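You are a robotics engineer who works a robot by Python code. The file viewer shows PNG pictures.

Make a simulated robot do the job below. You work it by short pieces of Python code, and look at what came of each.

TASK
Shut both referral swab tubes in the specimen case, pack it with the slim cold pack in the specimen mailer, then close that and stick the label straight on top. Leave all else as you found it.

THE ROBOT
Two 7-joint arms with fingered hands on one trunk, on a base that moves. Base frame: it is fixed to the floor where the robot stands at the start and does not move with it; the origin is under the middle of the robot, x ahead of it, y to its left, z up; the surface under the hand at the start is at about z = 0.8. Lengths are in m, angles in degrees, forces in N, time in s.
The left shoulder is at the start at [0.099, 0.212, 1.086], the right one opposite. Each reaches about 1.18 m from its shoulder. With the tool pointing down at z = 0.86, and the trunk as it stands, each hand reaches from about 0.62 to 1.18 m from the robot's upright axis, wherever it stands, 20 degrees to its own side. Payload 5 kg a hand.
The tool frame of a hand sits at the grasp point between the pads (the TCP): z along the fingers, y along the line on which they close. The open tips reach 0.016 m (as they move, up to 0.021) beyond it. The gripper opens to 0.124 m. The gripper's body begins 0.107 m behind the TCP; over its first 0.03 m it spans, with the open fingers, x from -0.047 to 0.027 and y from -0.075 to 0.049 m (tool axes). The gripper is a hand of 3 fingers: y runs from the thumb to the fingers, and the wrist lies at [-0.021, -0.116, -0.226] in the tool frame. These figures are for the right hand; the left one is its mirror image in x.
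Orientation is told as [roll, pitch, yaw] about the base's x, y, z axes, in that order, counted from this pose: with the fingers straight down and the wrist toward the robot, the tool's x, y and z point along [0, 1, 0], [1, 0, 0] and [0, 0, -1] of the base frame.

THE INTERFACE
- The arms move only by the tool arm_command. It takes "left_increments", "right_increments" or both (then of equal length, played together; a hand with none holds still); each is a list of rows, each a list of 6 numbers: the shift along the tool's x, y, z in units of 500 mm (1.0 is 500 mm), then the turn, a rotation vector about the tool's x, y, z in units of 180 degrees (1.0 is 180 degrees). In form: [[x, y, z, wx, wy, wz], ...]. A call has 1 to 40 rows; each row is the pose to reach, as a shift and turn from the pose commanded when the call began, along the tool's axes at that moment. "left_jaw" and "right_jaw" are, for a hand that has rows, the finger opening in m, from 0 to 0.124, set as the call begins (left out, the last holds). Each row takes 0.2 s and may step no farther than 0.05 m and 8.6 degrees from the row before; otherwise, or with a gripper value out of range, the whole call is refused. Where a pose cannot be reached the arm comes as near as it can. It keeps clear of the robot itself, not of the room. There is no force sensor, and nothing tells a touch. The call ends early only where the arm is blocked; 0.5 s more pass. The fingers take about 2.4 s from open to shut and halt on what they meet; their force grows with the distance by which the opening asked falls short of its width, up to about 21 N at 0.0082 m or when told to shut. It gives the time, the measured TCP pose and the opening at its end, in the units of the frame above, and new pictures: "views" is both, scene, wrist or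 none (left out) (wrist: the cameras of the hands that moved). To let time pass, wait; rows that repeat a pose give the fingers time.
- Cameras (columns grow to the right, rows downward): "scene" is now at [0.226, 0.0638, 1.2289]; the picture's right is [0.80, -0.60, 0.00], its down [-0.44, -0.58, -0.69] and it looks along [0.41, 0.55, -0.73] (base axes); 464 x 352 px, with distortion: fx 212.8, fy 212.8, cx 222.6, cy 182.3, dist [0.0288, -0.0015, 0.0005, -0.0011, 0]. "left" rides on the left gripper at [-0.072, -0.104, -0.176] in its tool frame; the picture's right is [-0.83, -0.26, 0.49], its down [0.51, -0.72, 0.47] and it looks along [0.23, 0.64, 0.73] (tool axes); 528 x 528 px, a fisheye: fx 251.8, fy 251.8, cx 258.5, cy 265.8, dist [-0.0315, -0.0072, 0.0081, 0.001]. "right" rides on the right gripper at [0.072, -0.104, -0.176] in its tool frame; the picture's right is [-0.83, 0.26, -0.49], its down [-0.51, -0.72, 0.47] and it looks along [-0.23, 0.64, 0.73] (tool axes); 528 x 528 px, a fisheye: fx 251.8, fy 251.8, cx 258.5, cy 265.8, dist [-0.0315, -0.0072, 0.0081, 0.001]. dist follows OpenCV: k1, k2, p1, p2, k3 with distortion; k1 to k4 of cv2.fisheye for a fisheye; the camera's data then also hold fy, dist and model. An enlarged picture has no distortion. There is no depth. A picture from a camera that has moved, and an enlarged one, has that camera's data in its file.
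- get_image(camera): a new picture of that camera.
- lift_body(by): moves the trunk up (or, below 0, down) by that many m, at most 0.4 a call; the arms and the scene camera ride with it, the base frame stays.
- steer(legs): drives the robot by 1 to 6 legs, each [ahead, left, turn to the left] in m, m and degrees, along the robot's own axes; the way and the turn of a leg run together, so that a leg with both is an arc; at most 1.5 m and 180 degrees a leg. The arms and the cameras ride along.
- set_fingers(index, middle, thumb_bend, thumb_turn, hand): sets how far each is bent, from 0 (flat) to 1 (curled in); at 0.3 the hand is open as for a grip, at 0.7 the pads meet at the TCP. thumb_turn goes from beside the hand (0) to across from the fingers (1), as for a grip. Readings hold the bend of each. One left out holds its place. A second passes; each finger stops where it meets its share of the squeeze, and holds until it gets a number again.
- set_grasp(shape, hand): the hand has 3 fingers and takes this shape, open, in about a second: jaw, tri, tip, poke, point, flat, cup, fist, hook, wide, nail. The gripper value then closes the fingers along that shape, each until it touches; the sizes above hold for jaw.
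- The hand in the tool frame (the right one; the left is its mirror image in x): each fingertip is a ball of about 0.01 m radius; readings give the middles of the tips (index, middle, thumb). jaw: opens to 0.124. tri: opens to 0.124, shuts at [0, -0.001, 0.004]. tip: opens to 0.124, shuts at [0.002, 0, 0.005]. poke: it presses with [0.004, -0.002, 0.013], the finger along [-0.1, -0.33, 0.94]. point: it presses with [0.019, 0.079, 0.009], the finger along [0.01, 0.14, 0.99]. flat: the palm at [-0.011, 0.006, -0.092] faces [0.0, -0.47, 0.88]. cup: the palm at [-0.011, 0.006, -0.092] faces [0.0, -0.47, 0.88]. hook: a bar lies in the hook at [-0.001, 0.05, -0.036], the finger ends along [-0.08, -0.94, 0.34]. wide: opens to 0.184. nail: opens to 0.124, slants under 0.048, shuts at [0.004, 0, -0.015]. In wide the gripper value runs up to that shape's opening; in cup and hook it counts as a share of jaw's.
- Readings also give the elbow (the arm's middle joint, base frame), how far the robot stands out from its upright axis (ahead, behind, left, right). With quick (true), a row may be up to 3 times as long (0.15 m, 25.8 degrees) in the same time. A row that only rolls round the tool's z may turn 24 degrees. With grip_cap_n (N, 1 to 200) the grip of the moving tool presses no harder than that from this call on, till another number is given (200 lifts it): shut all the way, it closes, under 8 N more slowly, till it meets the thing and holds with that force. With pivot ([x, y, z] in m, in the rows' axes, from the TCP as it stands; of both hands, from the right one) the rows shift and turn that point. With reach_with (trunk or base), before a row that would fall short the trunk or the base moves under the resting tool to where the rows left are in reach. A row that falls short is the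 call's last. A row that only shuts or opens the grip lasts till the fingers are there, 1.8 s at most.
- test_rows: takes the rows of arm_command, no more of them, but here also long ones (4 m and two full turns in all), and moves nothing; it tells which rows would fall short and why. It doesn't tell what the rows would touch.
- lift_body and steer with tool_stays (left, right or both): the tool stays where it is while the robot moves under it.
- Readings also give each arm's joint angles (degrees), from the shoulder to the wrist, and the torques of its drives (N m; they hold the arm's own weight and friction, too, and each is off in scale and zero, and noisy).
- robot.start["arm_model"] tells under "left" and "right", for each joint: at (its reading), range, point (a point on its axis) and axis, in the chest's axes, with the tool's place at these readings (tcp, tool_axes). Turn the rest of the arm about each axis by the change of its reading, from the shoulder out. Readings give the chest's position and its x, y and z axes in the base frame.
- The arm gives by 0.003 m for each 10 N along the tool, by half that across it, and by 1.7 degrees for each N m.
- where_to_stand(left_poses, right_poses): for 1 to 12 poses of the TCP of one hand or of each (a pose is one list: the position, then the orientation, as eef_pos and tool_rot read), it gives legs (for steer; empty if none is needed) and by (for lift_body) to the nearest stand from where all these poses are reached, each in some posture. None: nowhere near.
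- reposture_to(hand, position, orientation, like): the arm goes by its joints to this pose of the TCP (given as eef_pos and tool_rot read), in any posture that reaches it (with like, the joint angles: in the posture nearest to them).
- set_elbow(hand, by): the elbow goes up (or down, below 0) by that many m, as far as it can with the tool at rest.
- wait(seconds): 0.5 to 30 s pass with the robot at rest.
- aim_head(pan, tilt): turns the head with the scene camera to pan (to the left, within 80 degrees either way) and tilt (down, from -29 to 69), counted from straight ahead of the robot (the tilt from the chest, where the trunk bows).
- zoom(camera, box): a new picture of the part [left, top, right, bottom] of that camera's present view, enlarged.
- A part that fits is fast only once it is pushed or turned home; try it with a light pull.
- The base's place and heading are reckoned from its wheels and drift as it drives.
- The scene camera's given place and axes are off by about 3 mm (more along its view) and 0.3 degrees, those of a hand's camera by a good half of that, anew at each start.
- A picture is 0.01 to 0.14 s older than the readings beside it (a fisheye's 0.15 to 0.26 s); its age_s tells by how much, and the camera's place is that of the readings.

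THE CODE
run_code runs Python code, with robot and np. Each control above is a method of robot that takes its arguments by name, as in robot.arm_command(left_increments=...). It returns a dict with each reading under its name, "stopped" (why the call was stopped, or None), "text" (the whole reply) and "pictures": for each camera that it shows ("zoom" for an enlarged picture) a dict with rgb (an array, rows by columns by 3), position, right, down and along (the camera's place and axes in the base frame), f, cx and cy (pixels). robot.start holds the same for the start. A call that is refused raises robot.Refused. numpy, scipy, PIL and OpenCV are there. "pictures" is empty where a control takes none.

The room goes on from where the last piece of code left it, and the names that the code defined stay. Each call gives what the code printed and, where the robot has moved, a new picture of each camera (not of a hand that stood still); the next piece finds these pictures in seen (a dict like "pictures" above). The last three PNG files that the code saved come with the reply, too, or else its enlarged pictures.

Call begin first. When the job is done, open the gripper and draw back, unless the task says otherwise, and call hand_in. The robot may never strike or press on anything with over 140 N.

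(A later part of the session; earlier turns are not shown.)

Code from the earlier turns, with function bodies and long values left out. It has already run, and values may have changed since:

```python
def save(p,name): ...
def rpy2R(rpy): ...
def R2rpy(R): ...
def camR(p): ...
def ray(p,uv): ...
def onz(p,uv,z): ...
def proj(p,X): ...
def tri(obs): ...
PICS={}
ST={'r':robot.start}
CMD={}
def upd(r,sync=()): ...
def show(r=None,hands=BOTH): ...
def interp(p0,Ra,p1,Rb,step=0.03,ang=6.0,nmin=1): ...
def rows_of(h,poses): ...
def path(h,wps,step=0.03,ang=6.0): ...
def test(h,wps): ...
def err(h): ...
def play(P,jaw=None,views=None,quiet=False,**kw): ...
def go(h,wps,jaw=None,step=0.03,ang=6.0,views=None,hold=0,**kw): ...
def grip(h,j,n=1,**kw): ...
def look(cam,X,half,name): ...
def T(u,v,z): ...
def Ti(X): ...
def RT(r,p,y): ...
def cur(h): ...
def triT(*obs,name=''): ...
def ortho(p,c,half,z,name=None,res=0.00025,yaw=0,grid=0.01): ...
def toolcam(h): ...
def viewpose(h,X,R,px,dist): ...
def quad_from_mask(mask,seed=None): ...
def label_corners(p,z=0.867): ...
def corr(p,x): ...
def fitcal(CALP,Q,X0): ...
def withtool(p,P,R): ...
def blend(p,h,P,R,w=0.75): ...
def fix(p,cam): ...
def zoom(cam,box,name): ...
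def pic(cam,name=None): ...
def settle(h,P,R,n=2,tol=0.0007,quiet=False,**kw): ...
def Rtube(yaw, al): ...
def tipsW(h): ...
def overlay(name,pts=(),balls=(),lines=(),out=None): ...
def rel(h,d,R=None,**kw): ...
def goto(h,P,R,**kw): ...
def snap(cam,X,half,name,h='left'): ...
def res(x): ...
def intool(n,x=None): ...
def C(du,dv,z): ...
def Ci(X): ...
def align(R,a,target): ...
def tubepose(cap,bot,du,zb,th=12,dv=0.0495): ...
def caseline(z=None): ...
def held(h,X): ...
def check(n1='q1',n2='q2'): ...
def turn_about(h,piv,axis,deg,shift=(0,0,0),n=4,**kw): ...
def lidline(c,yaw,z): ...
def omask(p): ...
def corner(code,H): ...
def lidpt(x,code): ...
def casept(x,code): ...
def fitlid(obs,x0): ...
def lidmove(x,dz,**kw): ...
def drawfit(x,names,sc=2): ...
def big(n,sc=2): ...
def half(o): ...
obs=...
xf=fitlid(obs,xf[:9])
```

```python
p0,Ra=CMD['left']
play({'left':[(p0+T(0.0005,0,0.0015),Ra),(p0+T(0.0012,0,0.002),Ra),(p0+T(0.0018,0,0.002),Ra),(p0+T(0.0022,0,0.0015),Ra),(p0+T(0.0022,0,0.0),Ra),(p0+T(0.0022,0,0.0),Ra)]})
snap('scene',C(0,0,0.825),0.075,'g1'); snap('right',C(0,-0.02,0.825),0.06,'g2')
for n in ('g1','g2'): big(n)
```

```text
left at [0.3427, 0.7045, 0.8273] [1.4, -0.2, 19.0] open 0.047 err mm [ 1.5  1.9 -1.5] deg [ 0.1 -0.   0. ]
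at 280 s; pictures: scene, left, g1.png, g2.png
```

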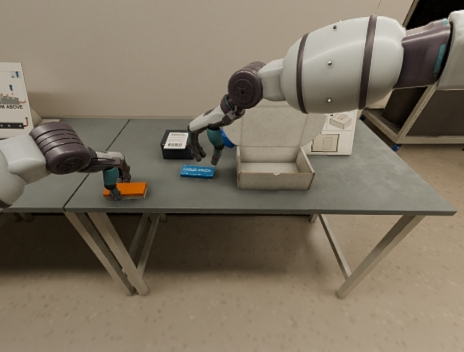

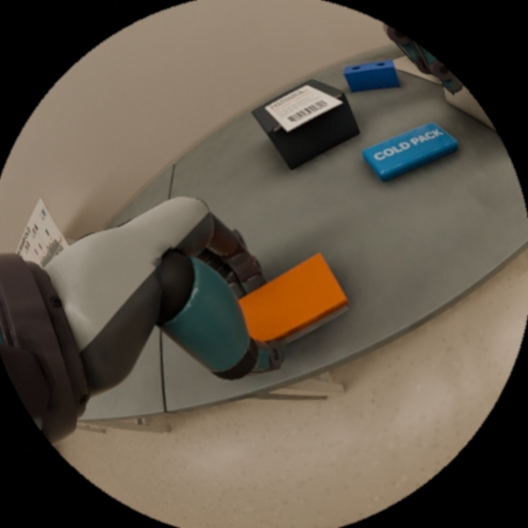

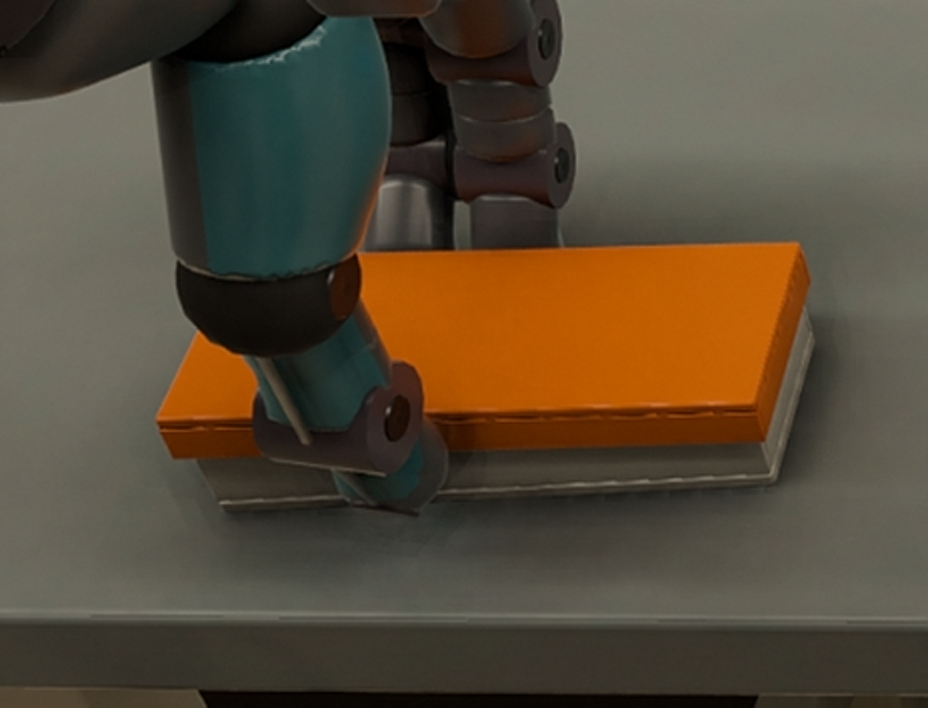

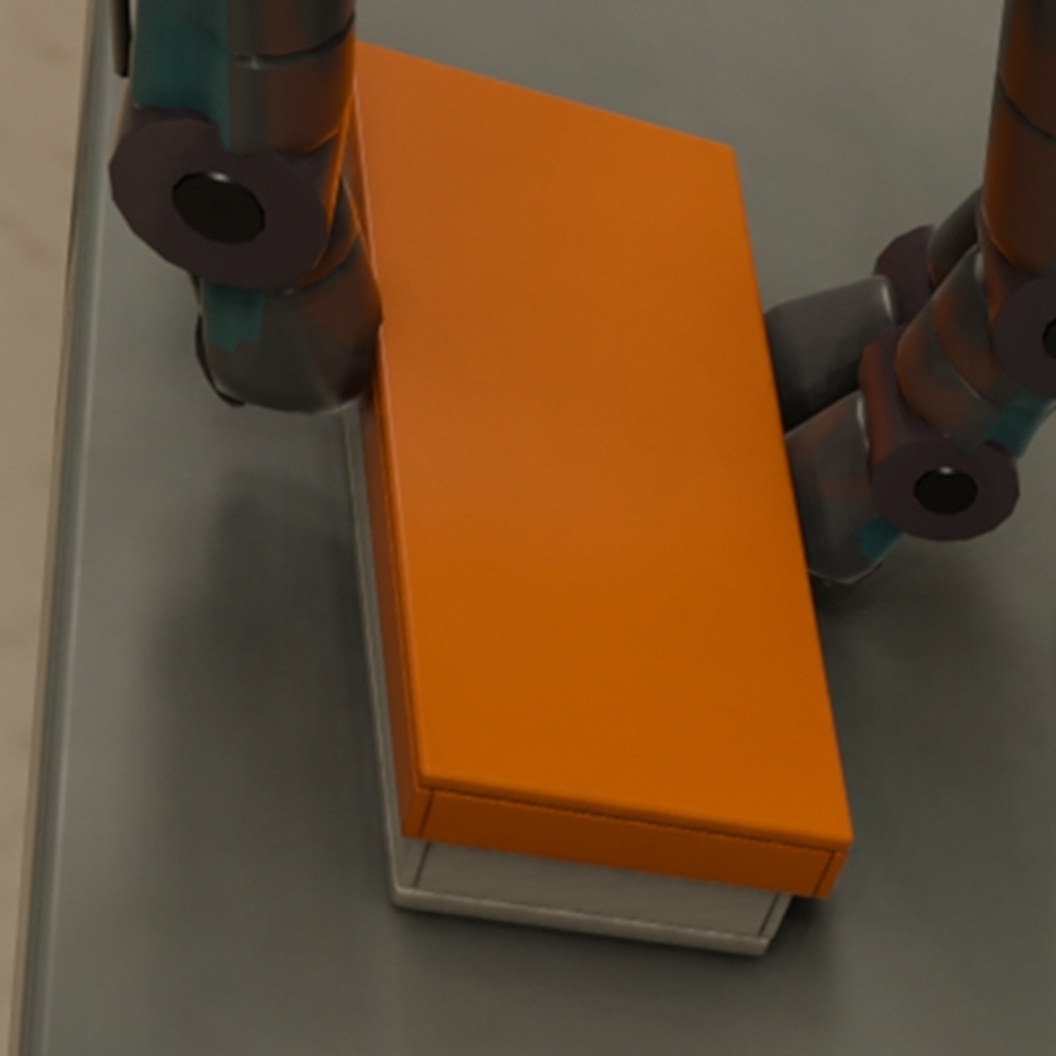

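```python
rel('left',T(0,0,-0.006),step=0.0015,hold=1); print(ST['r']['left_fingertips'])
grip('left',0.07,3); rel('left',[0,0,0.04],step=0.008,hold=1)
snap('scene',C(0,0,0.82),0.075,'g1'); snap('right',C(0,-0.0,0.82),0.07,'g2')
for n in ('g1','g2'): big(n)
```

```text
left at [0.3418, 0.7037, 0.8239] [1.4, -0.3, 19.0] open 0.0476 err mm [0.6 1.1 1.1] deg [ 0.2 -0.1  0. ]
[[-0.0081, 0.0342, 0.0049], [0.0156, 0.0358, 0.005], [-0.0007, -0.0327, 0.0026]]
left at [0.3419, 0.7048, 0.8221] [1.4, -0.2, 19.0] open 0.0676 err mm [ 0.7  2.2 -0.7] deg [ 0.1 -0.   0. ]
left at [0.3421, 0.705, 0.8616] [1.4, -0.2, 19.0] open 0.0699 err mm [ 0.9  2.4 -1.2] deg [ 0.1 -0.   0. ]
at 285 s; pictures: scene, left, g1.png, g2.png
```

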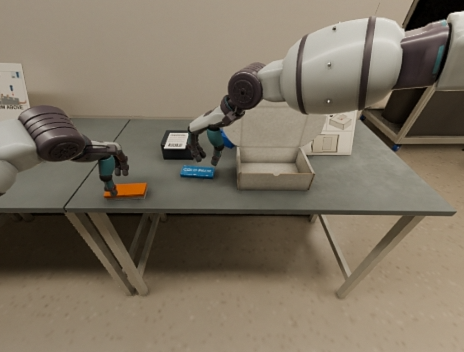

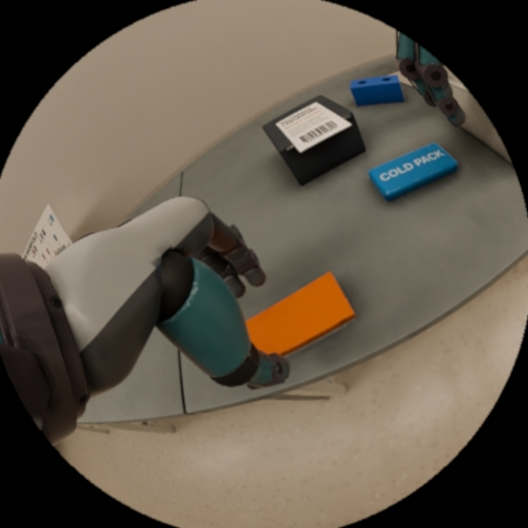

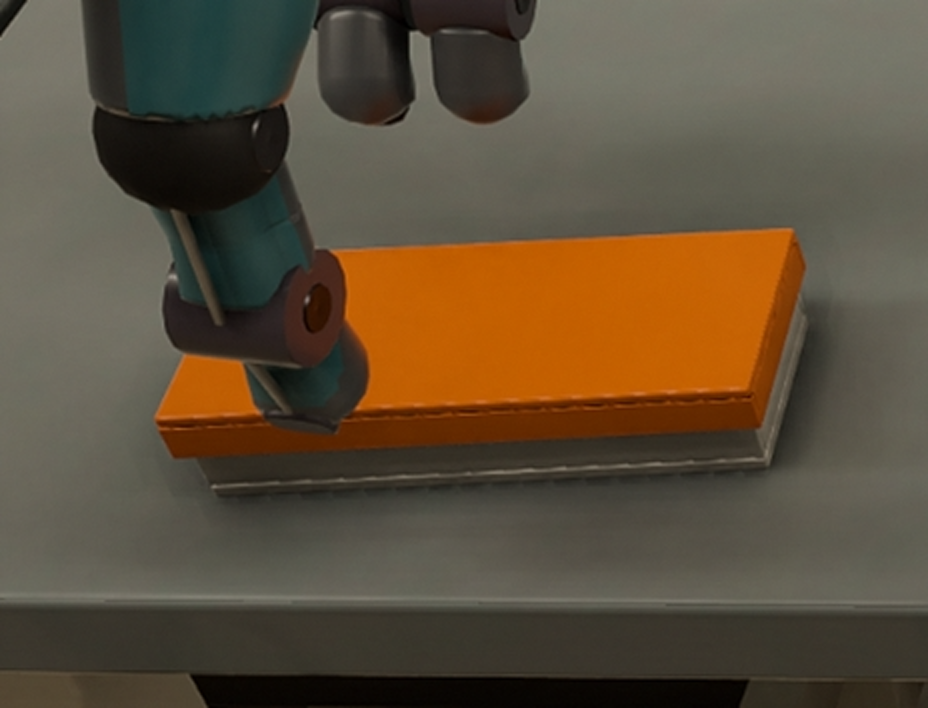

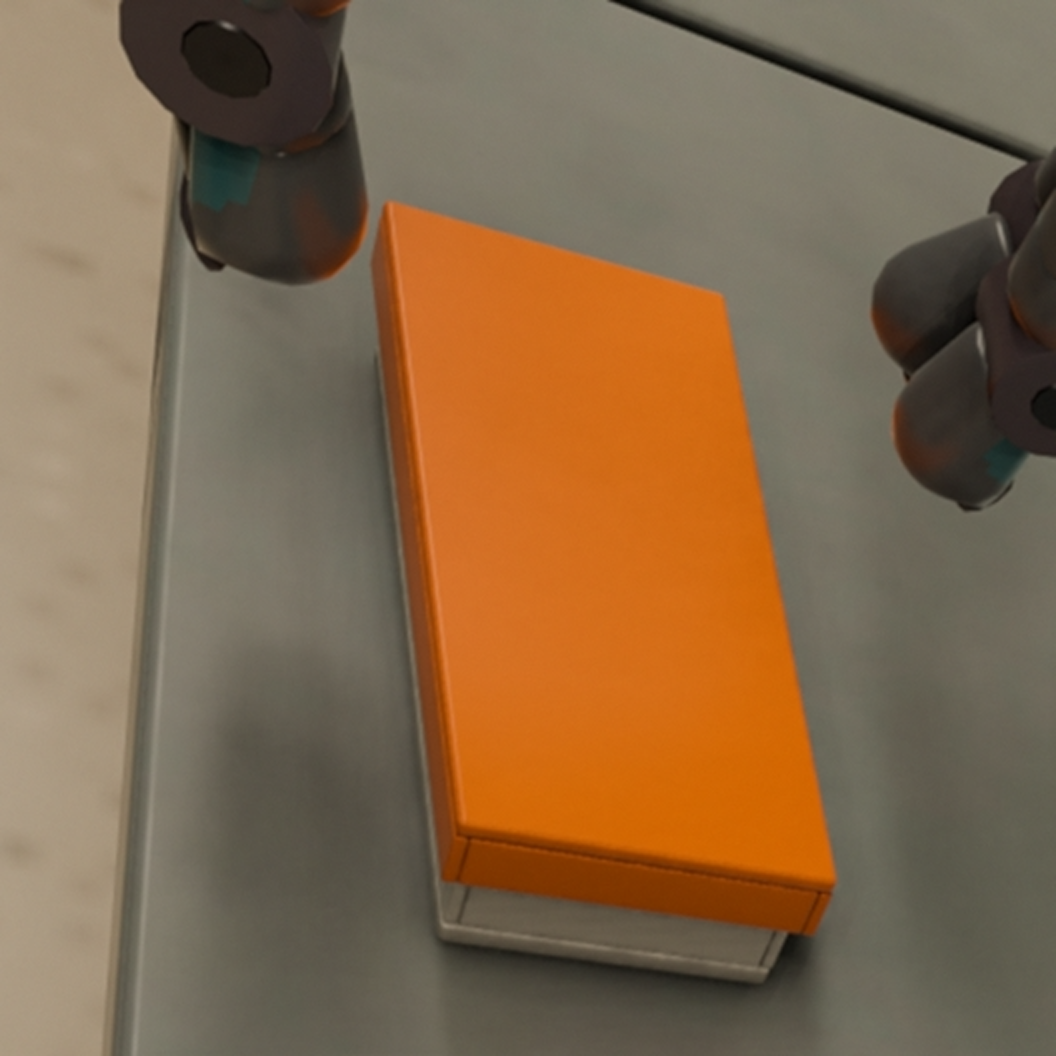

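```python
obs=half({'g1':{'Lfrt':[794,228],'Lnrt':[750,389],'Lnrb':[762,427],'Lnlt':[154,419],'Lnlb':[174,458],'Lfrb':[806,266],'Cnlb':[216,496],'Cnrb':[770,467],'Cfrb':[807,321]},
'g2':{'Lnrt':[457,824],'Lnrb':[443,881],'Lfrt':[836,886],'Lfrb':[813,936],'Lflt':[723,294],'Lnlt':[387,200],'Lnlb':[371,260],'Cnrb':[439,939],'Cfrb':[765,984]}})
xf=fitlid(obs,xf[:9])
```

```text
rms 0.38 max 1.2
lid [ 0.52    0.5763  0.8146 -0.0132  0.3342  4.2699] case [0.52   0.576  4.3048]
lid rim rel. case top (mm) [ 0.1  0.3 -7.4] roll,pitch,dyaw -0.01 0.33 -0.03
at 285 s; pictures: none, as the robot has not moved
```

```python
CC=np.array([xf[6],xf[7],0.826]); cyaw=xf[8]
R=RT(0,0,cyaw)
go('left',[(C(0,-0.003,0.86),R)],jaw=0.002,hold=3,quiet=True,grip_cap_n=200)
goto('left',C(0,-0.003,0.843),R,step=0.005,hold=1)
for k in range(4):
    r=rel('left',[0,0,-0.003],hold=1); print(r['left_fingertips'],r['left_joint torques'])
snap('right',C(0,-0.0,0.82),0.07,'g0')
rel('left',[0,0,0.04],step=0.008,hold=1)
snap('scene',C(0,0,0.82),0.075,'g1'); snap('right',C(0,-0.0,0.82),0.07,'g2')
for n in ('g1','g2'): big(n)
```

```text
left at [0.3476, 0.6916, 0.8436] [-0.1, 0.0, 20.1] open 0.0003 err mm [-0.7  2.   0.2] deg [ 0.4  0.1 -0. ]
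left at [0.3491, 0.6914, 0.8423] [-0.2, -0.1, 20.1] open 0.0003 err mm [0.8 1.8 1.9] deg [ 0.3  0.  -0. ]
[[-0.0084, 0.0053, 0.0051], [0.0147, 0.0015, 0.0033], [0.0003, -0.0059, 0.0019]] [35.87, 4.25, 16.4, 2.79, -0.27, 1.08, 0.01]
left at [0.3492, 0.6909, 0.8422] [-0.2, -0.2, 20.1] open 0.0003 err mm [0.9 1.3 4.8] deg [ 0.4 -0.1 -0. ]
[[-0.0108, 0.0045, 0.0037], [0.0147, 0.0015, 0.0033], [0.0004, -0.0056, 0.0016]] [30.56, 4.01, 14.0, 1.27, 0.15, 1.09, -0.08]
left at [0.3488, 0.6912, 0.842] [-0.2, -0.3, 20.0] open 0.0003 err mm [0.5 1.6 7.6] deg [ 0.4 -0.2 -0.1]
[[-0.0108, 0.0039, 0.0044], [0.0147, 0.0015, 0.0033], [0.0004, -0.0056, 0.0016]] [26.05, 3.07, 9.49, 0.97, 0.4, 0.96, -0.06]
left at [0.3489, 0.6912, 0.8419] [-0.3, -0.3, 20.0] open 0.0003 err mm [ 0.6  1.6 10.5] deg [ 0.3 -0.2 -0.1]
[[-0.0108, 0.0039, 0.0044], [0.0147, 0.0015, 0.0033], [0.0004, -0.0056, 0.0016]] [21.3, 2.71, 7.22, 0.58, 0.46, 0.68, -0.23]
left at [0.348, 0.6908, 0.8716] [0.0, 0.0, 19.9] open 0.0003 err mm [-0.3  1.2  0.2] deg [ 0.5  0.2 -0.2]
at 292 s; pictures: scene, left, g0.png, g1.png, g2.png
```

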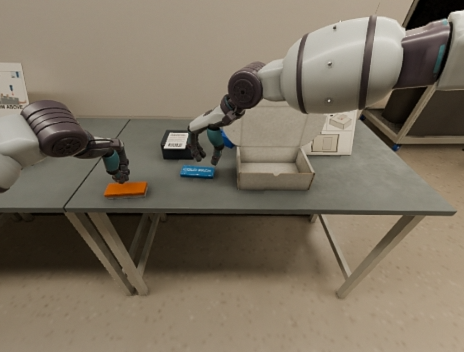

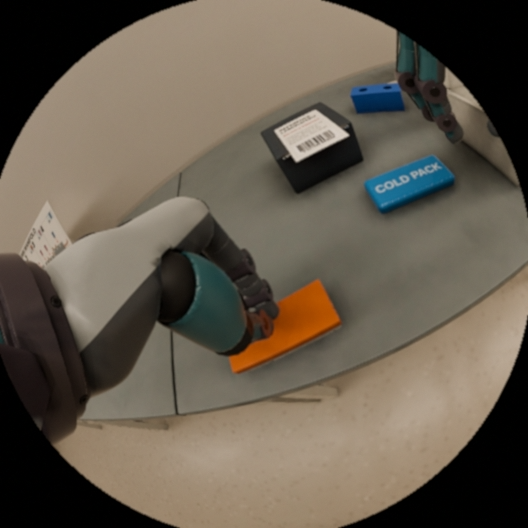

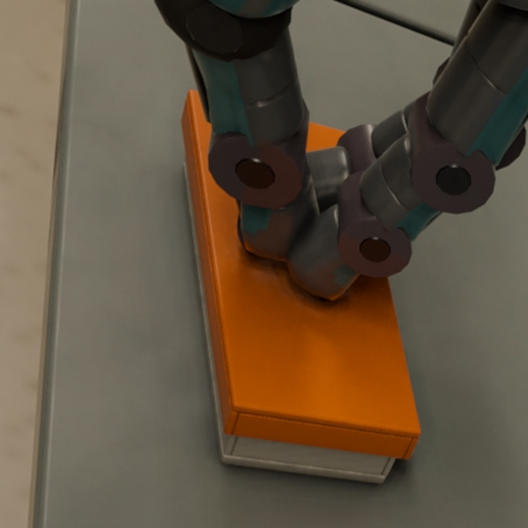

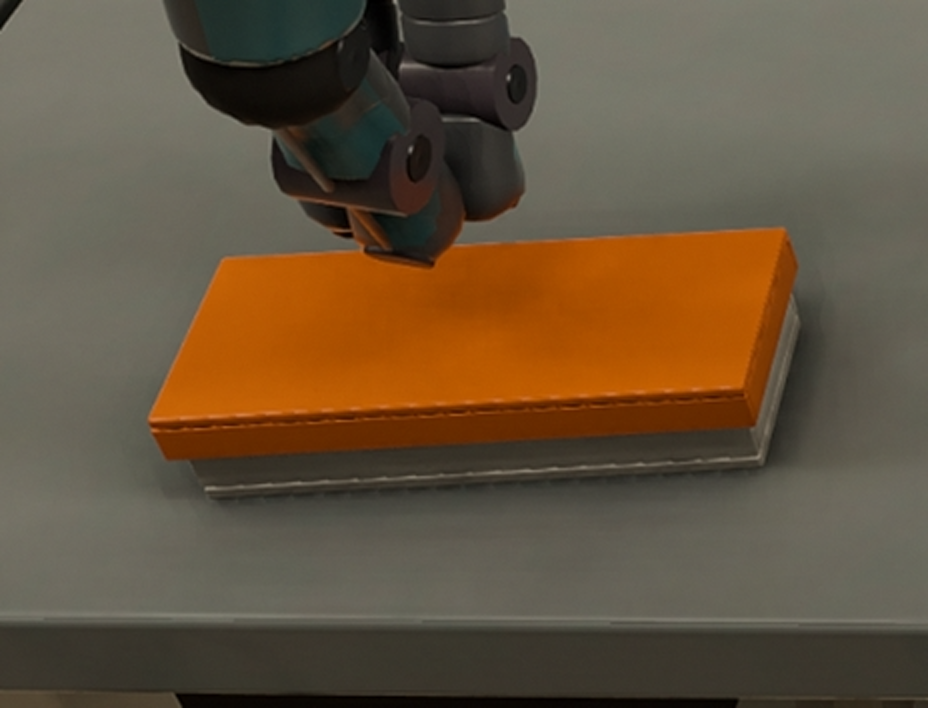

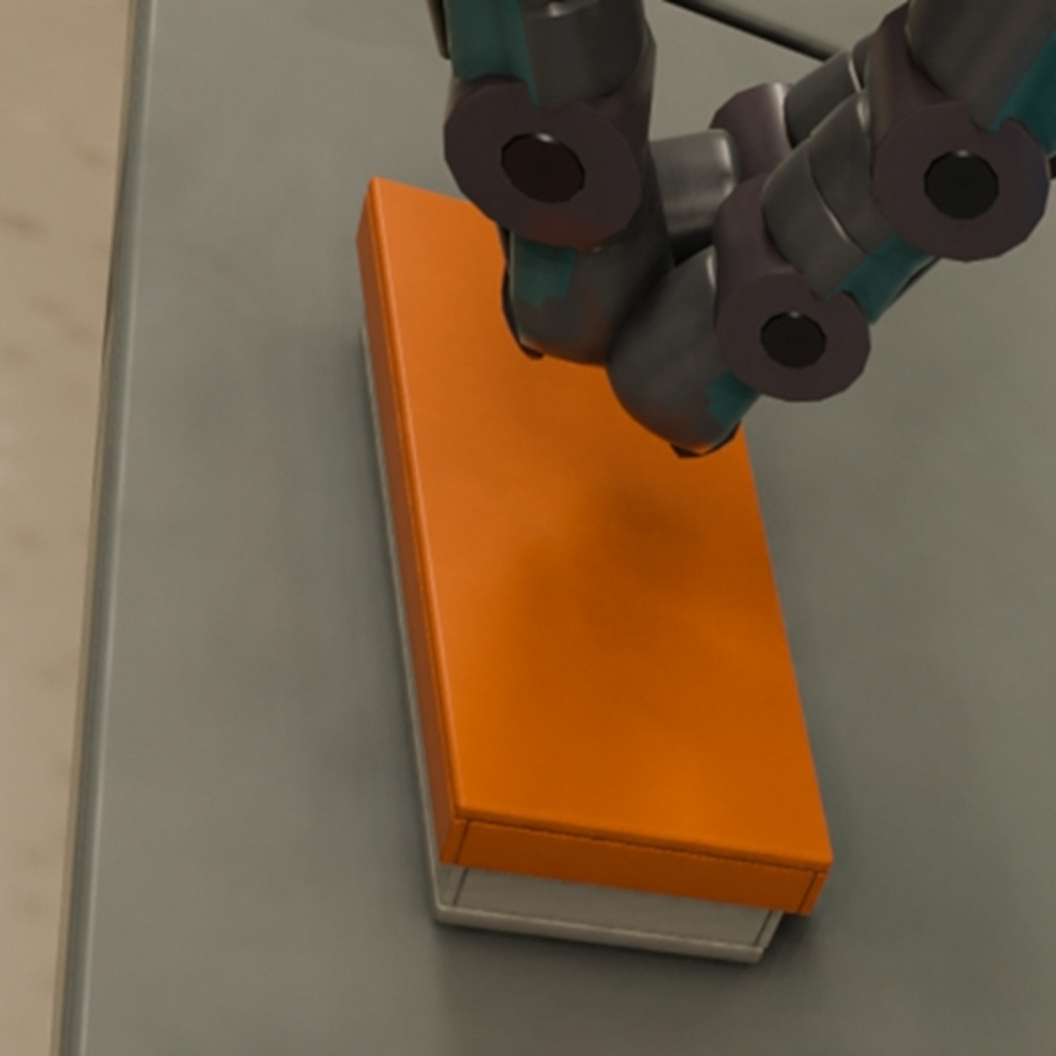

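```python
grip('left',0.072,3,quiet=True)
goto('left',C(0.001,-0.002,0.8245),R,step=0.006,hold=1)
r=grip('left',0.0,3,grip_cap_n=10); print(r['left_fingertips'])
rel('left',[0,0,0.014],step=0.002,hold=2)
snap('scene',C(0,0,0.82),0.075,'g1'); snap('right',C(0,-0.0,0.82),0.07,'g2')
```

```text
left at [0.3473, 0.6923, 0.8233] [0.0, 0.0, 19.9] open 0.0729 err mm [-1.4  1.2 -1.4] deg [ 0.5  0.2 -0.1]
left at [0.3472, 0.6922, 0.8231] [0.0, 0.0, 19.9] open 0.0439 err mm [-1.5  1.1 -1.6] deg [ 0.5  0.2 -0.1]
[[-0.009, 0.0292, 0.005], [0.0153, 0.0284, 0.0044], [0.0003, -0.0366, 0.0036]]
left at [0.35, 0.6921, 0.8394] [0.0, 0.0, 19.9] open 0.0436 err mm [1.3 1.  0.7] deg [ 0.5  0.2 -0.1]
at 299 s; pictures: scene, left, g1.png, g2.png
```

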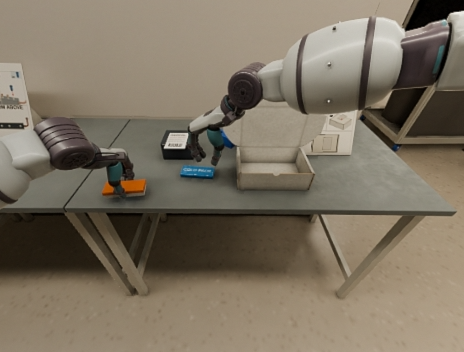

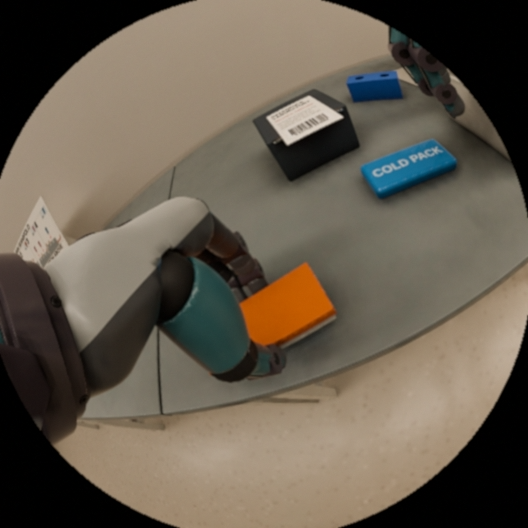

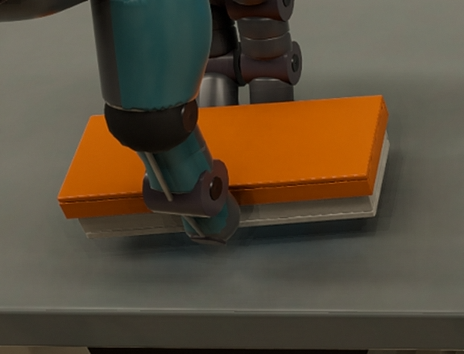

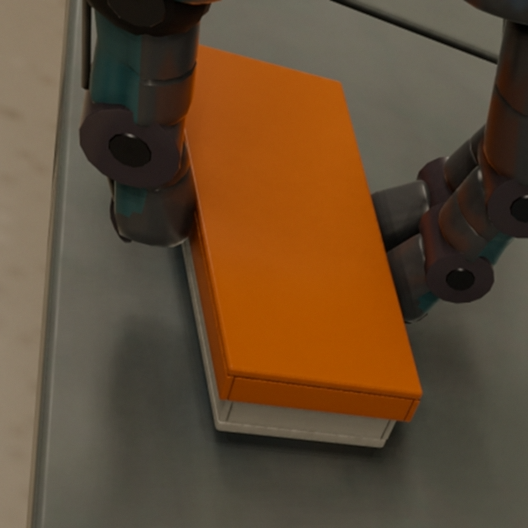

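```python
rel('left',[0,0,-0.014],step=0.003,quiet=True)
KP=T(0.63,0.345,0.81)
go('right',[(T(0.55,0.29,1.0),RT(0,0,20)),(T(0.53,0.22,0.98),RT(0,0,0))],jaw=0.03,hold=1)
look('right',KP,0.075,'k2'); look('scene',KP,0.075,'k0'); look('left',KP,0.075,'k3')
```

```text
right at [0.4498, 0.3542, 0.9787] [0.1, 0.2, 15.5] open 0.0283 err mm [-2.1  0.6 -1.3] deg [ 0.   0.2 -0. ]
at 304 s; pictures: scene, right, left, k2.png, k0.png, k3.png
```

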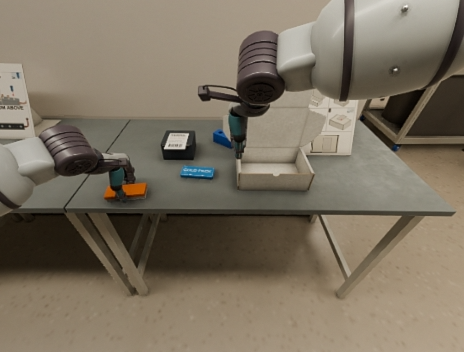

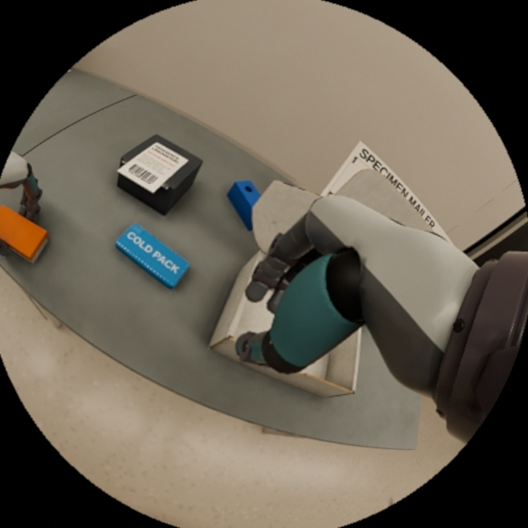

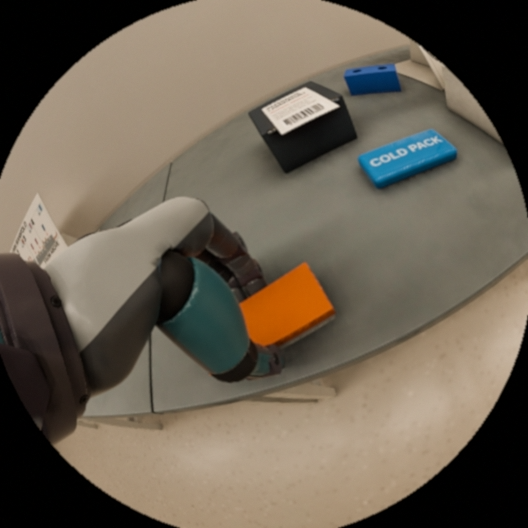

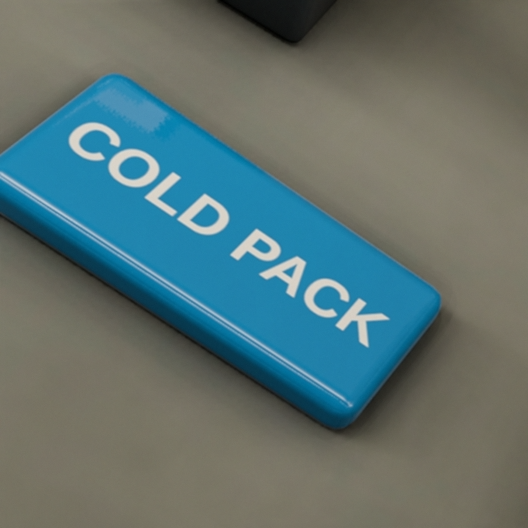

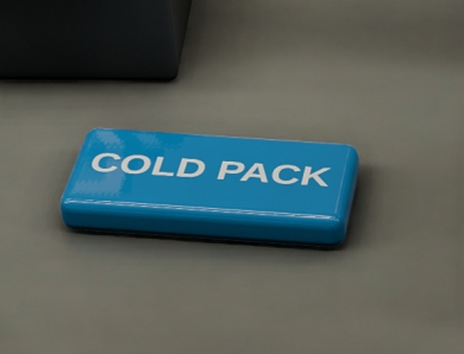

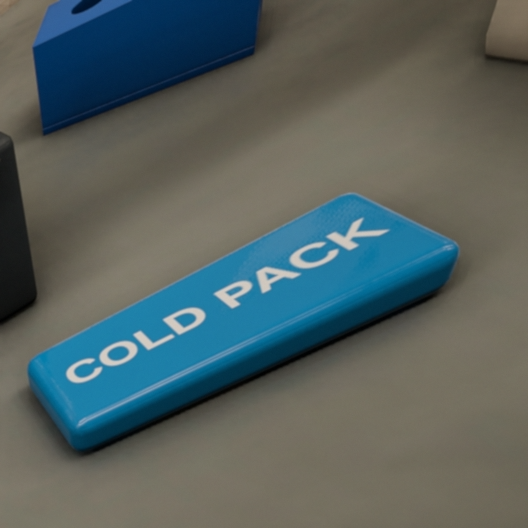

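```python
MC=T(0.62,0.092,0.88)
go('right',[(T(0.50,0.0,1.0),RT(0,0,0))],hold=1)
look('right',MC,0.13,'m3')
go('right',[(T(0.46,-0.22,0.98),RT(0,0,15))],hold=1)
look('right',MC+[0,0,0.05],0.17,'m4'); look('scene',MC+[0,0,0.06],0.17,'m5')
for n in ('m3','m4','m5'): big(n)
```

```text
right at [0.4809, 0.1374, 0.9997] [0.1, 0.3, 15.5] open 0.0283 err mm [-0.9  3.8 -0.3] deg [ 0.   0.3 -0. ]
right at [0.5037, -0.088, 0.9813] [-0.2, -0.1, 30.8] open 0.0283 err mm [1.6 1.1 1.3] deg [-0.1 -0.2  0.3]
at 309 s; pictures: scene, right, m3.png, m4.png, m5.png
```

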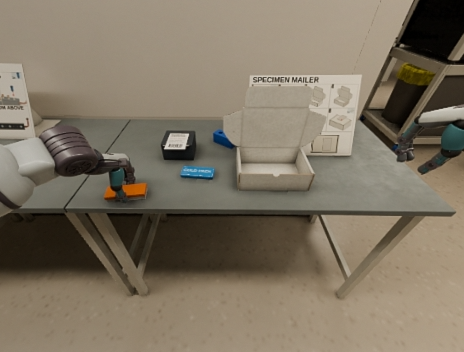

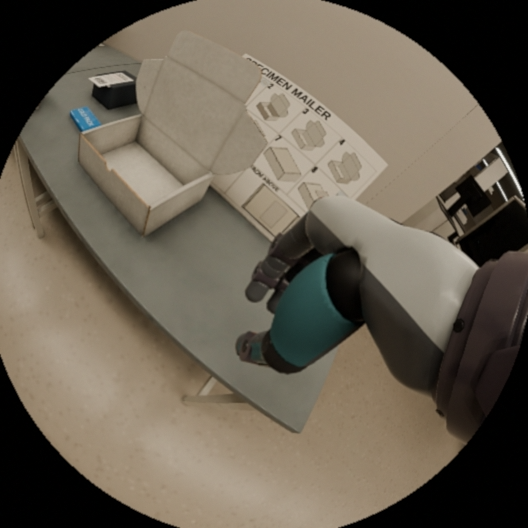

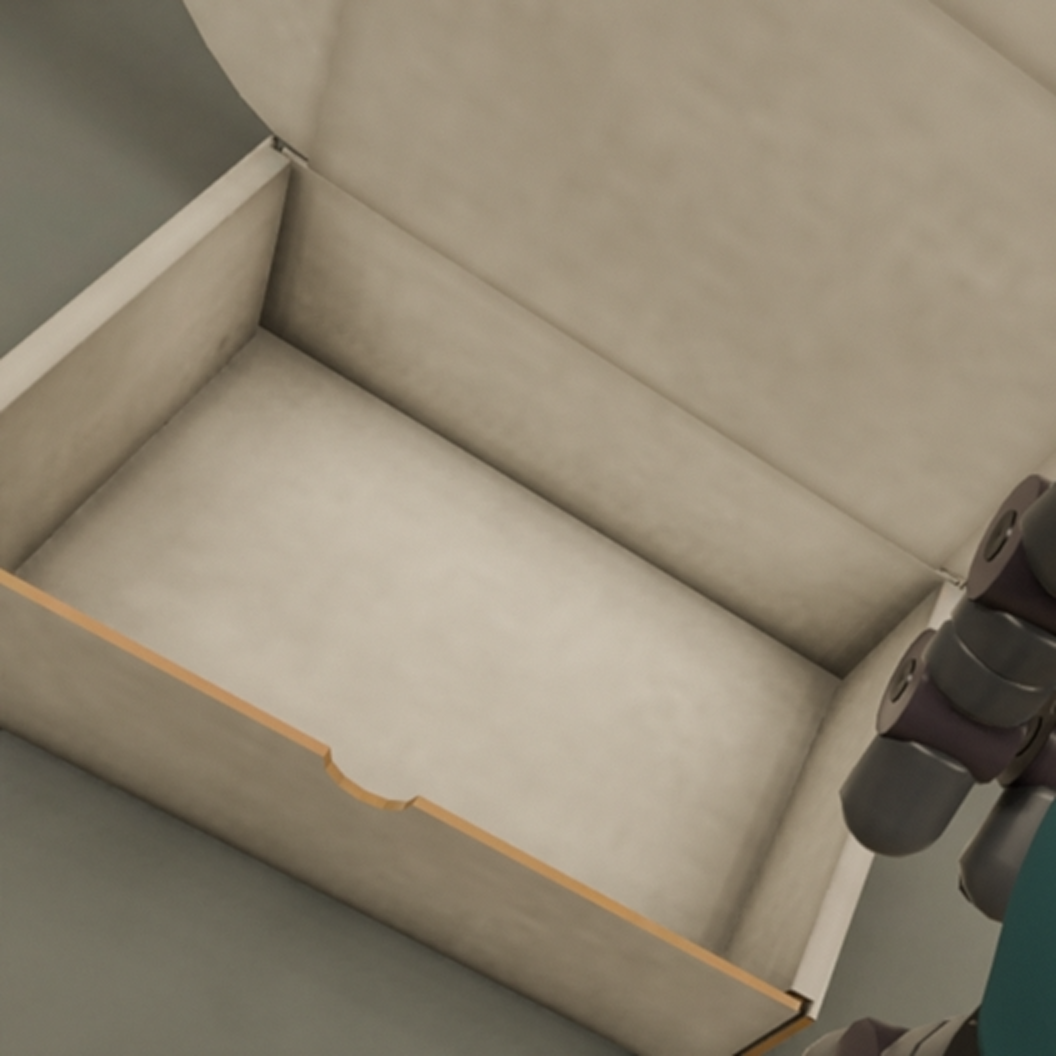

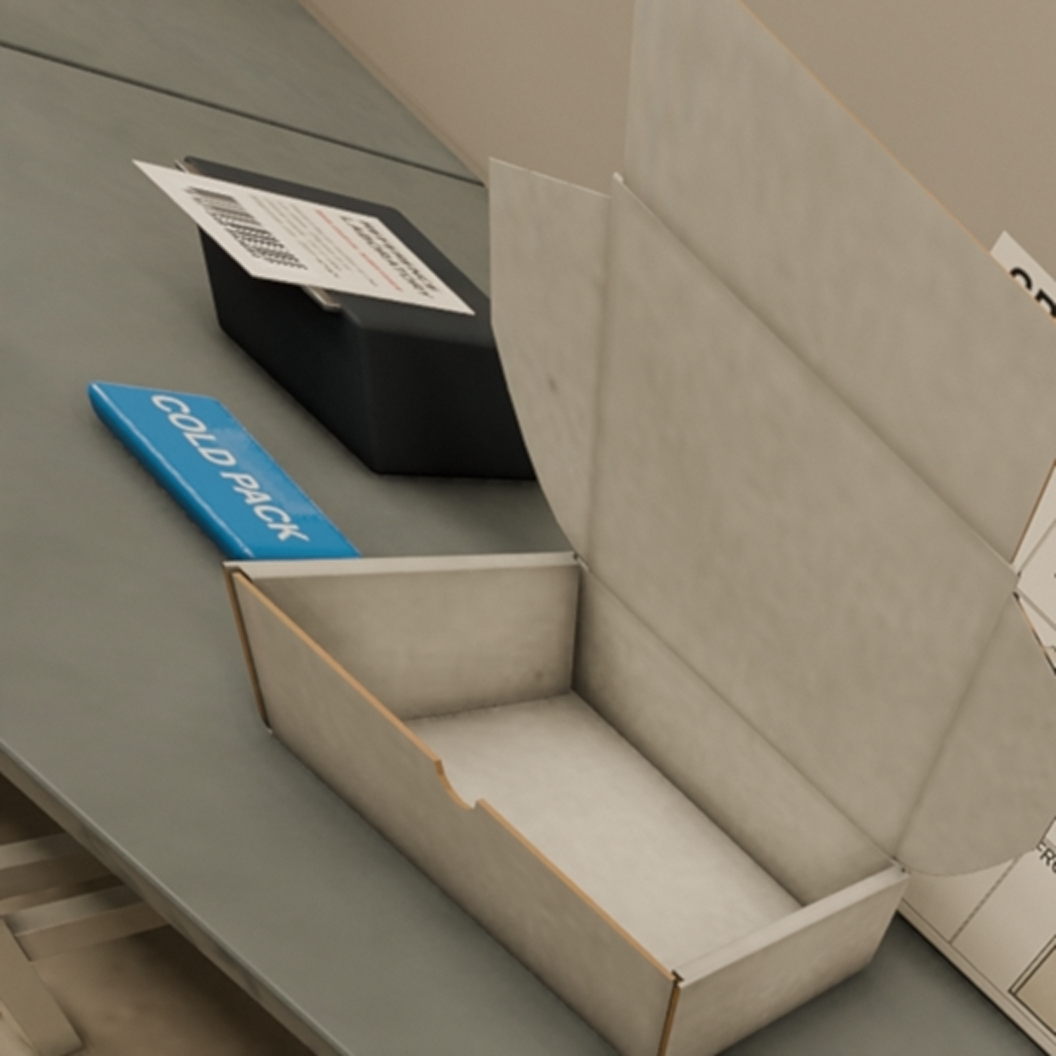

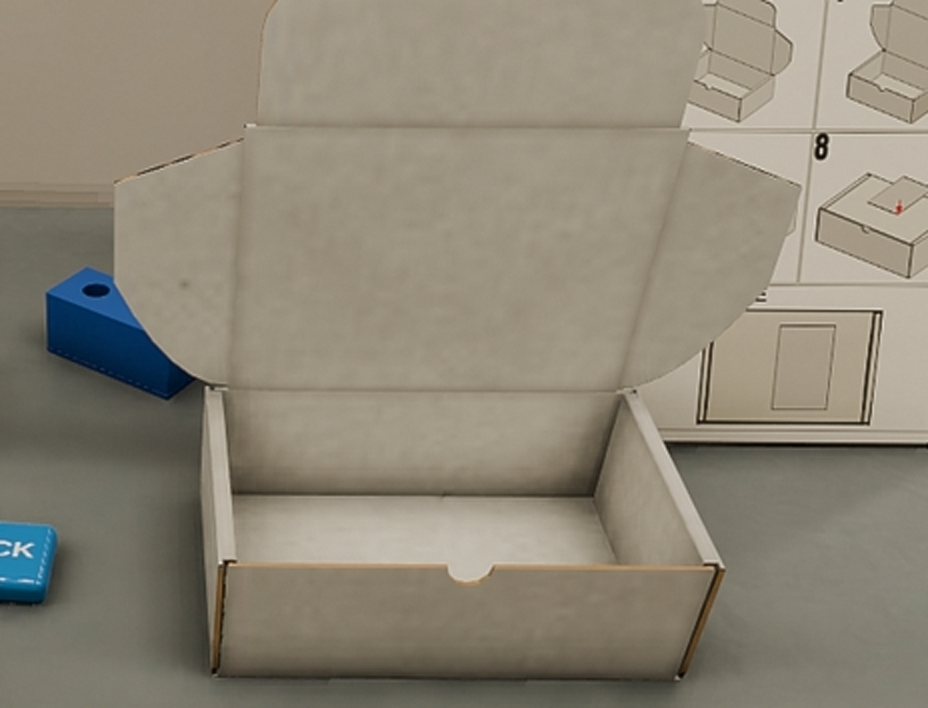

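```python
def t2(*obs,name=''): return triT(*[(n,(np.array(uv)+0.5)/2-0.5) for n,uv in obs],name=name)
t2(('m3',[289,163]),('m4',[580,565]),('m5',[223,392]),name='inner back left top')
t2(('m3',[260,325]),('m4',[572,691]),name='inner back left floor')
t2(('m3',[944,583]),('m4',[893,866]),('m5',[622,393]),name='inner back right top')
t2(('m3',[841,681]),('m5',[593,497]),name='inner back right floor')
t2(('m3',[327,750]),('m4',[438,759]),('m5',[448,565]),name='notch left')
t2(('m3',[414,800]),('m4',[480,802]),('m5',[492,566]),name='notch right')
t2(('m3',[815,1018]),('m4',[684,985]),('m5',[725,570]),name='outer front right top')
t2(('m4',[223,564]),('m5',[218,563]),name='outer front left top')
t2(('m4',[272,735]),('m5',[213,677]),name='outer front left bottom')
t2(('m4',[490,158]),('m5',[114,182]),name='left flap tip top')
t2(('m4',[492,322]),('m5',[115,290]),name='left flap tip low')
t2(('m4',[611,196]),('m5',[245,140]),name='left flap root top')
t2(('m4',[617,175]),('m5',[246,125]),name='lid top left')
t2(('m4',[1019,573]),('m5',[688,129]),name='lid top right')
t2(('m4',[1016,592]),('m5',[688,143]),name='right flap root top')
t2(('m4',[590,540]),('m5',[228,385]),name='left crease bottom')
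t2(('m4',[898,850]),('m5',[622,385]),name='right crease bottom')
print('right flap tip',Ti(PICS['m5']['position']+ray(PICS['m5'],[400,92.5])[0]*((0.69-Ti(PICS['m5']['position'])[0])/Ti(ray(PICS['m5'],[400,92.5])[0])[0])))
k=triT(('k2',[390,319]),('k3',[389,230]),('k0',[328,185]),name='K tip') 
k=triT(('k2',[368,347]),('k3',[389,230]),('k0',[328,185]),name='K tip alt') 
ortho('k2',[0.63,0.345],(0.05,0.08),0.813,'o1',res=0.0002); ortho('k0',[0.63,0.345],(0.05,0.08),0.813,'o2',res=0.0002); ortho('k3',[0.63,0.345],(0.05,0.08),0.813,'o3',res=0.0002);
```

```text
inner back left top [0.692  0.2018 0.8743] [0.0009, 0.0007, 0.0011]
inner back left floor [0.6934 0.2021 0.803 ] [0.0007, 0.0007]
inner back right top [ 0.6893 -0.0196  0.8748] [0.0002, 0.0005, 0.0004]
inner back right floor [ 0.6918 -0.0202  0.8012] [0.0008, 0.0008]
notch left [0.5417 0.1036 0.8743] [0.0005, 0.0005, 0.0009]
notch right [0.5419 0.0819 0.8725] [0.0002, 0.0001, 0.0002]
outer front right top [ 0.5397 -0.0274  0.8743] [0.0003, 0.0022, 0.0021]
outer front left top [0.5419 0.2126 0.874 ] [0.0003, 0.0003]
outer front left bottom [0.5433 0.2112 0.7975] [0.0001, 0.0001]
left flap tip top [0.6949 0.262  0.9943] [0.0002, 0.0002]
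left flap tip low [0.6931 0.2614 0.9383] [0.0025, 0.0025]
left flap root top [0.6932 0.1981 1.0174] [0.0004, 0.0004]
lid top left [0.6951 0.1979 1.0239] [0.0003, 0.0003]
lid top right [ 0.6914 -0.016   1.0244] [0.001, 0.001]
right flap root top [ 0.6916 -0.0179  1.0178] [0.0015, 0.0015]
left crease bottom [0.6928 0.1993 0.8837] [0.0055, 0.0055]
right crease bottom [ 0.6902 -0.0179  0.8818] [0.0024, 0.0024]
right flap tip [ 0.69   -0.0794  0.9952]
K tip [0.6212 0.3038 0.8166] [0.0074, 0.0055, 0.0035]
K tip alt [0.6145 0.3052 0.8189] [0.0018, 0.0015, 0.0005]
at 309 s; pictures: o1.png, o2.png, o3.png
```

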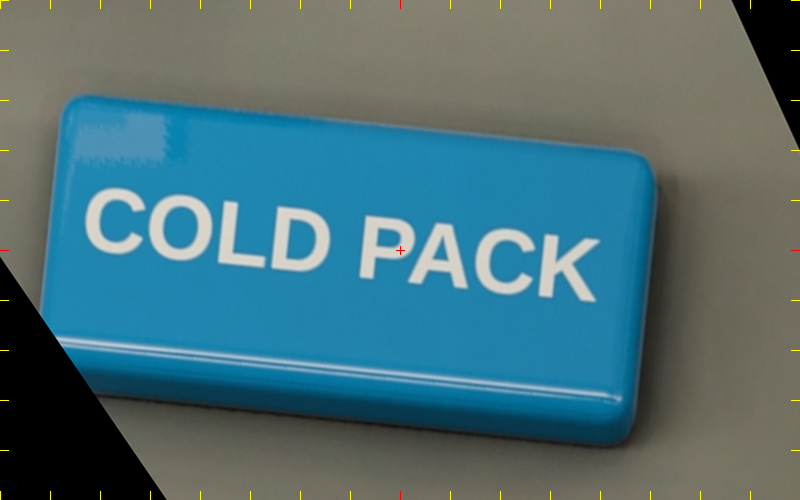

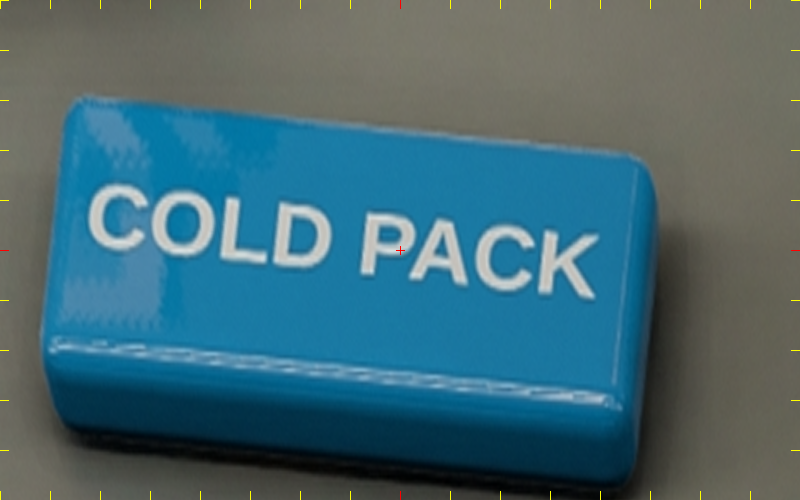

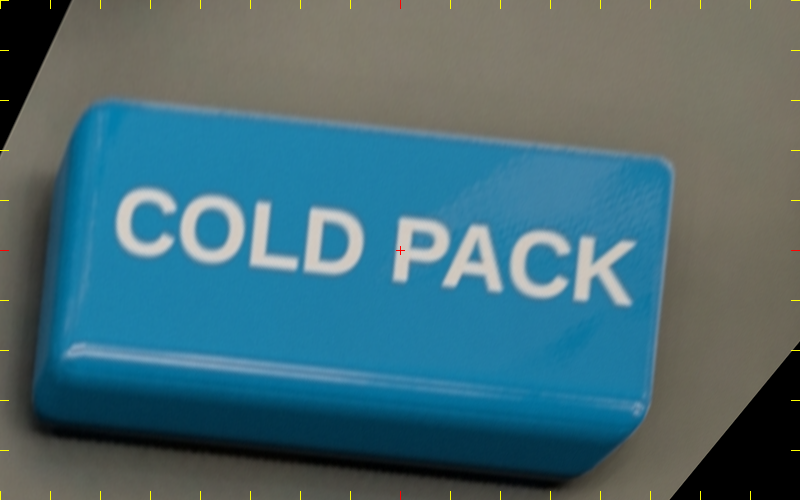

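```python
Rm_=RT(0,0,-0.6)
wps=[(C(0,0,0.90),None),(T(0.56,0.40,0.93),Rm_),(T(0.60,0.12,0.93),Rm_),(T(0.624,0.089,0.92),Rm_)]
print(test('left',wps+[(T(0.624,0.089,0.827),Rm_)]))
r=go('left',wps[:2],step=0.015,hold=0,quiet=True); print(r['left_opening'])
r=go('left',wps[2:],step=0.018,hold=1); show(); print(r['left_fingertips'])
look('right',T(0.62,0.09,0.92),0.1,'g2'); look('scene',T(0.62,0.09,0.9),0.13,'g1')
```

```text
every row is in reach
left fingertips at the last pose, as now bent (base frame): [[0.607, 0.254, 0.819], [0.6, 0.277, 0.819], [0.541, 0.244, 0.82]]
0.0432
left at [0.577, 0.2529, 0.9157] [0.2, -0.3, 14.7] open 0.0429 err mm [-0.5  0.4 -4.3] deg [ 0.3 -0.2 -0.2]
t 317.5 stopped None base [-0.2837, 0.1899, 15.6]
  left [0.577, 0.2529, 0.9157] [0.2, -0.3, 14.7] open 0.0429 J [112.1, 9.1, -76.0, 83.4, 42.6, -87.4, 68.3] elb [0.1854, 0.5863, 1.0657]
  right [0.5035, -0.0882, 0.9814] [-0.2, -0.1, 30.8] open 0.0283 J [147.2, 84.9, -108.7, 110.2, 86.7, -58.0, 11.7] elb [0.0545, -0.4251, 1.1706]
[[-0.0076, 0.0289, 0.0057], [0.0162, 0.0285, 0.0046], [-0.0001, -0.0388, 0.0037]]
at 317 s; pictures: scene, left, g2.png, g1.png
```

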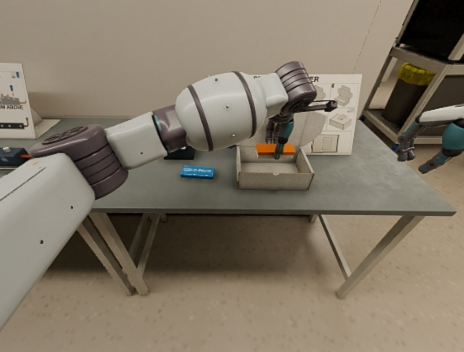

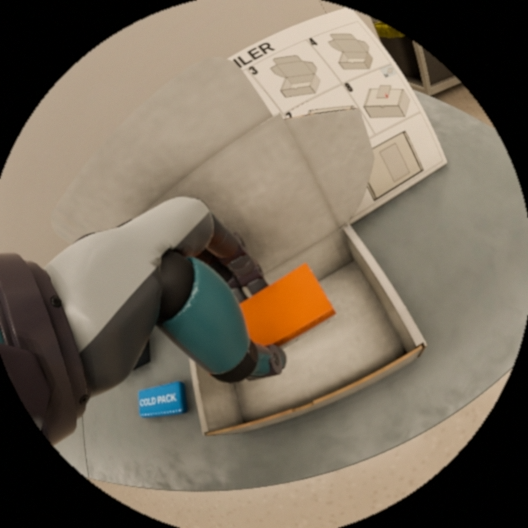

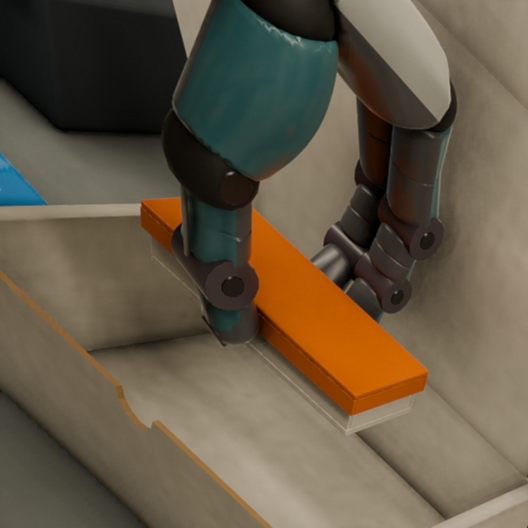

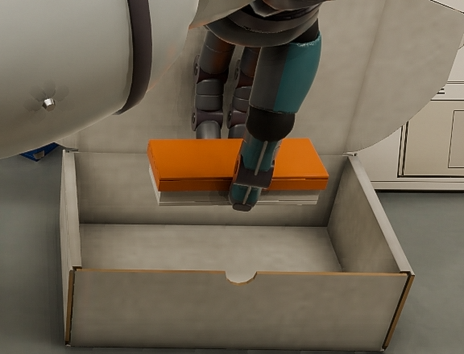

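```python
goto('left',T(0.626,0.089,0.835),Rm_,step=0.01,hold=0)
r=goto('left',T(0.626,0.089,0.8262),Rm_,step=0.003,hold=1); print(r['left_joint torques'])
look('right',T(0.62,0.09,0.88),0.1,'g2')
grip('left',0.060,3)
rel('left',[0,0,0.11],step=0.012,hold=1)
look('left',T(0.62,0.09,0.83),0.1,'g0'); look('scene',T(0.62,0.09,0.86),0.13,'g1')
```

```text
left at [0.5794, 0.2521, 0.8345] [0.1, 0.1, 14.7] open 0.0429 err mm [-0.6 -0.6 -4.8] deg [ 0.3 -0.1 -0.4]
left at [0.5798, 0.2542, 0.8265] [0.1, 0.3, 15.2] open 0.0429 err mm [-0.2  0.6 -4.5] deg [ 0.4  0.2 -0.1]
[60.86, -4.39, 19.45, 3.78, -1.1, 1.19, -0.12]
left at [0.5798, 0.2542, 0.8268] [0.1, 0.3, 15.2] open 0.0616 err mm [-0.2  0.6 -4.2] deg [ 0.4  0.2 -0.1]
left at [0.5795, 0.2528, 0.9398] [0.0, 0.3, 15.2] open 0.0609 err mm [-0.5 -0.8 -1.2] deg [ 0.3  0.2 -0.1]
at 325 s; pictures: scene, left, g2.png, g0.png, g1.png
```

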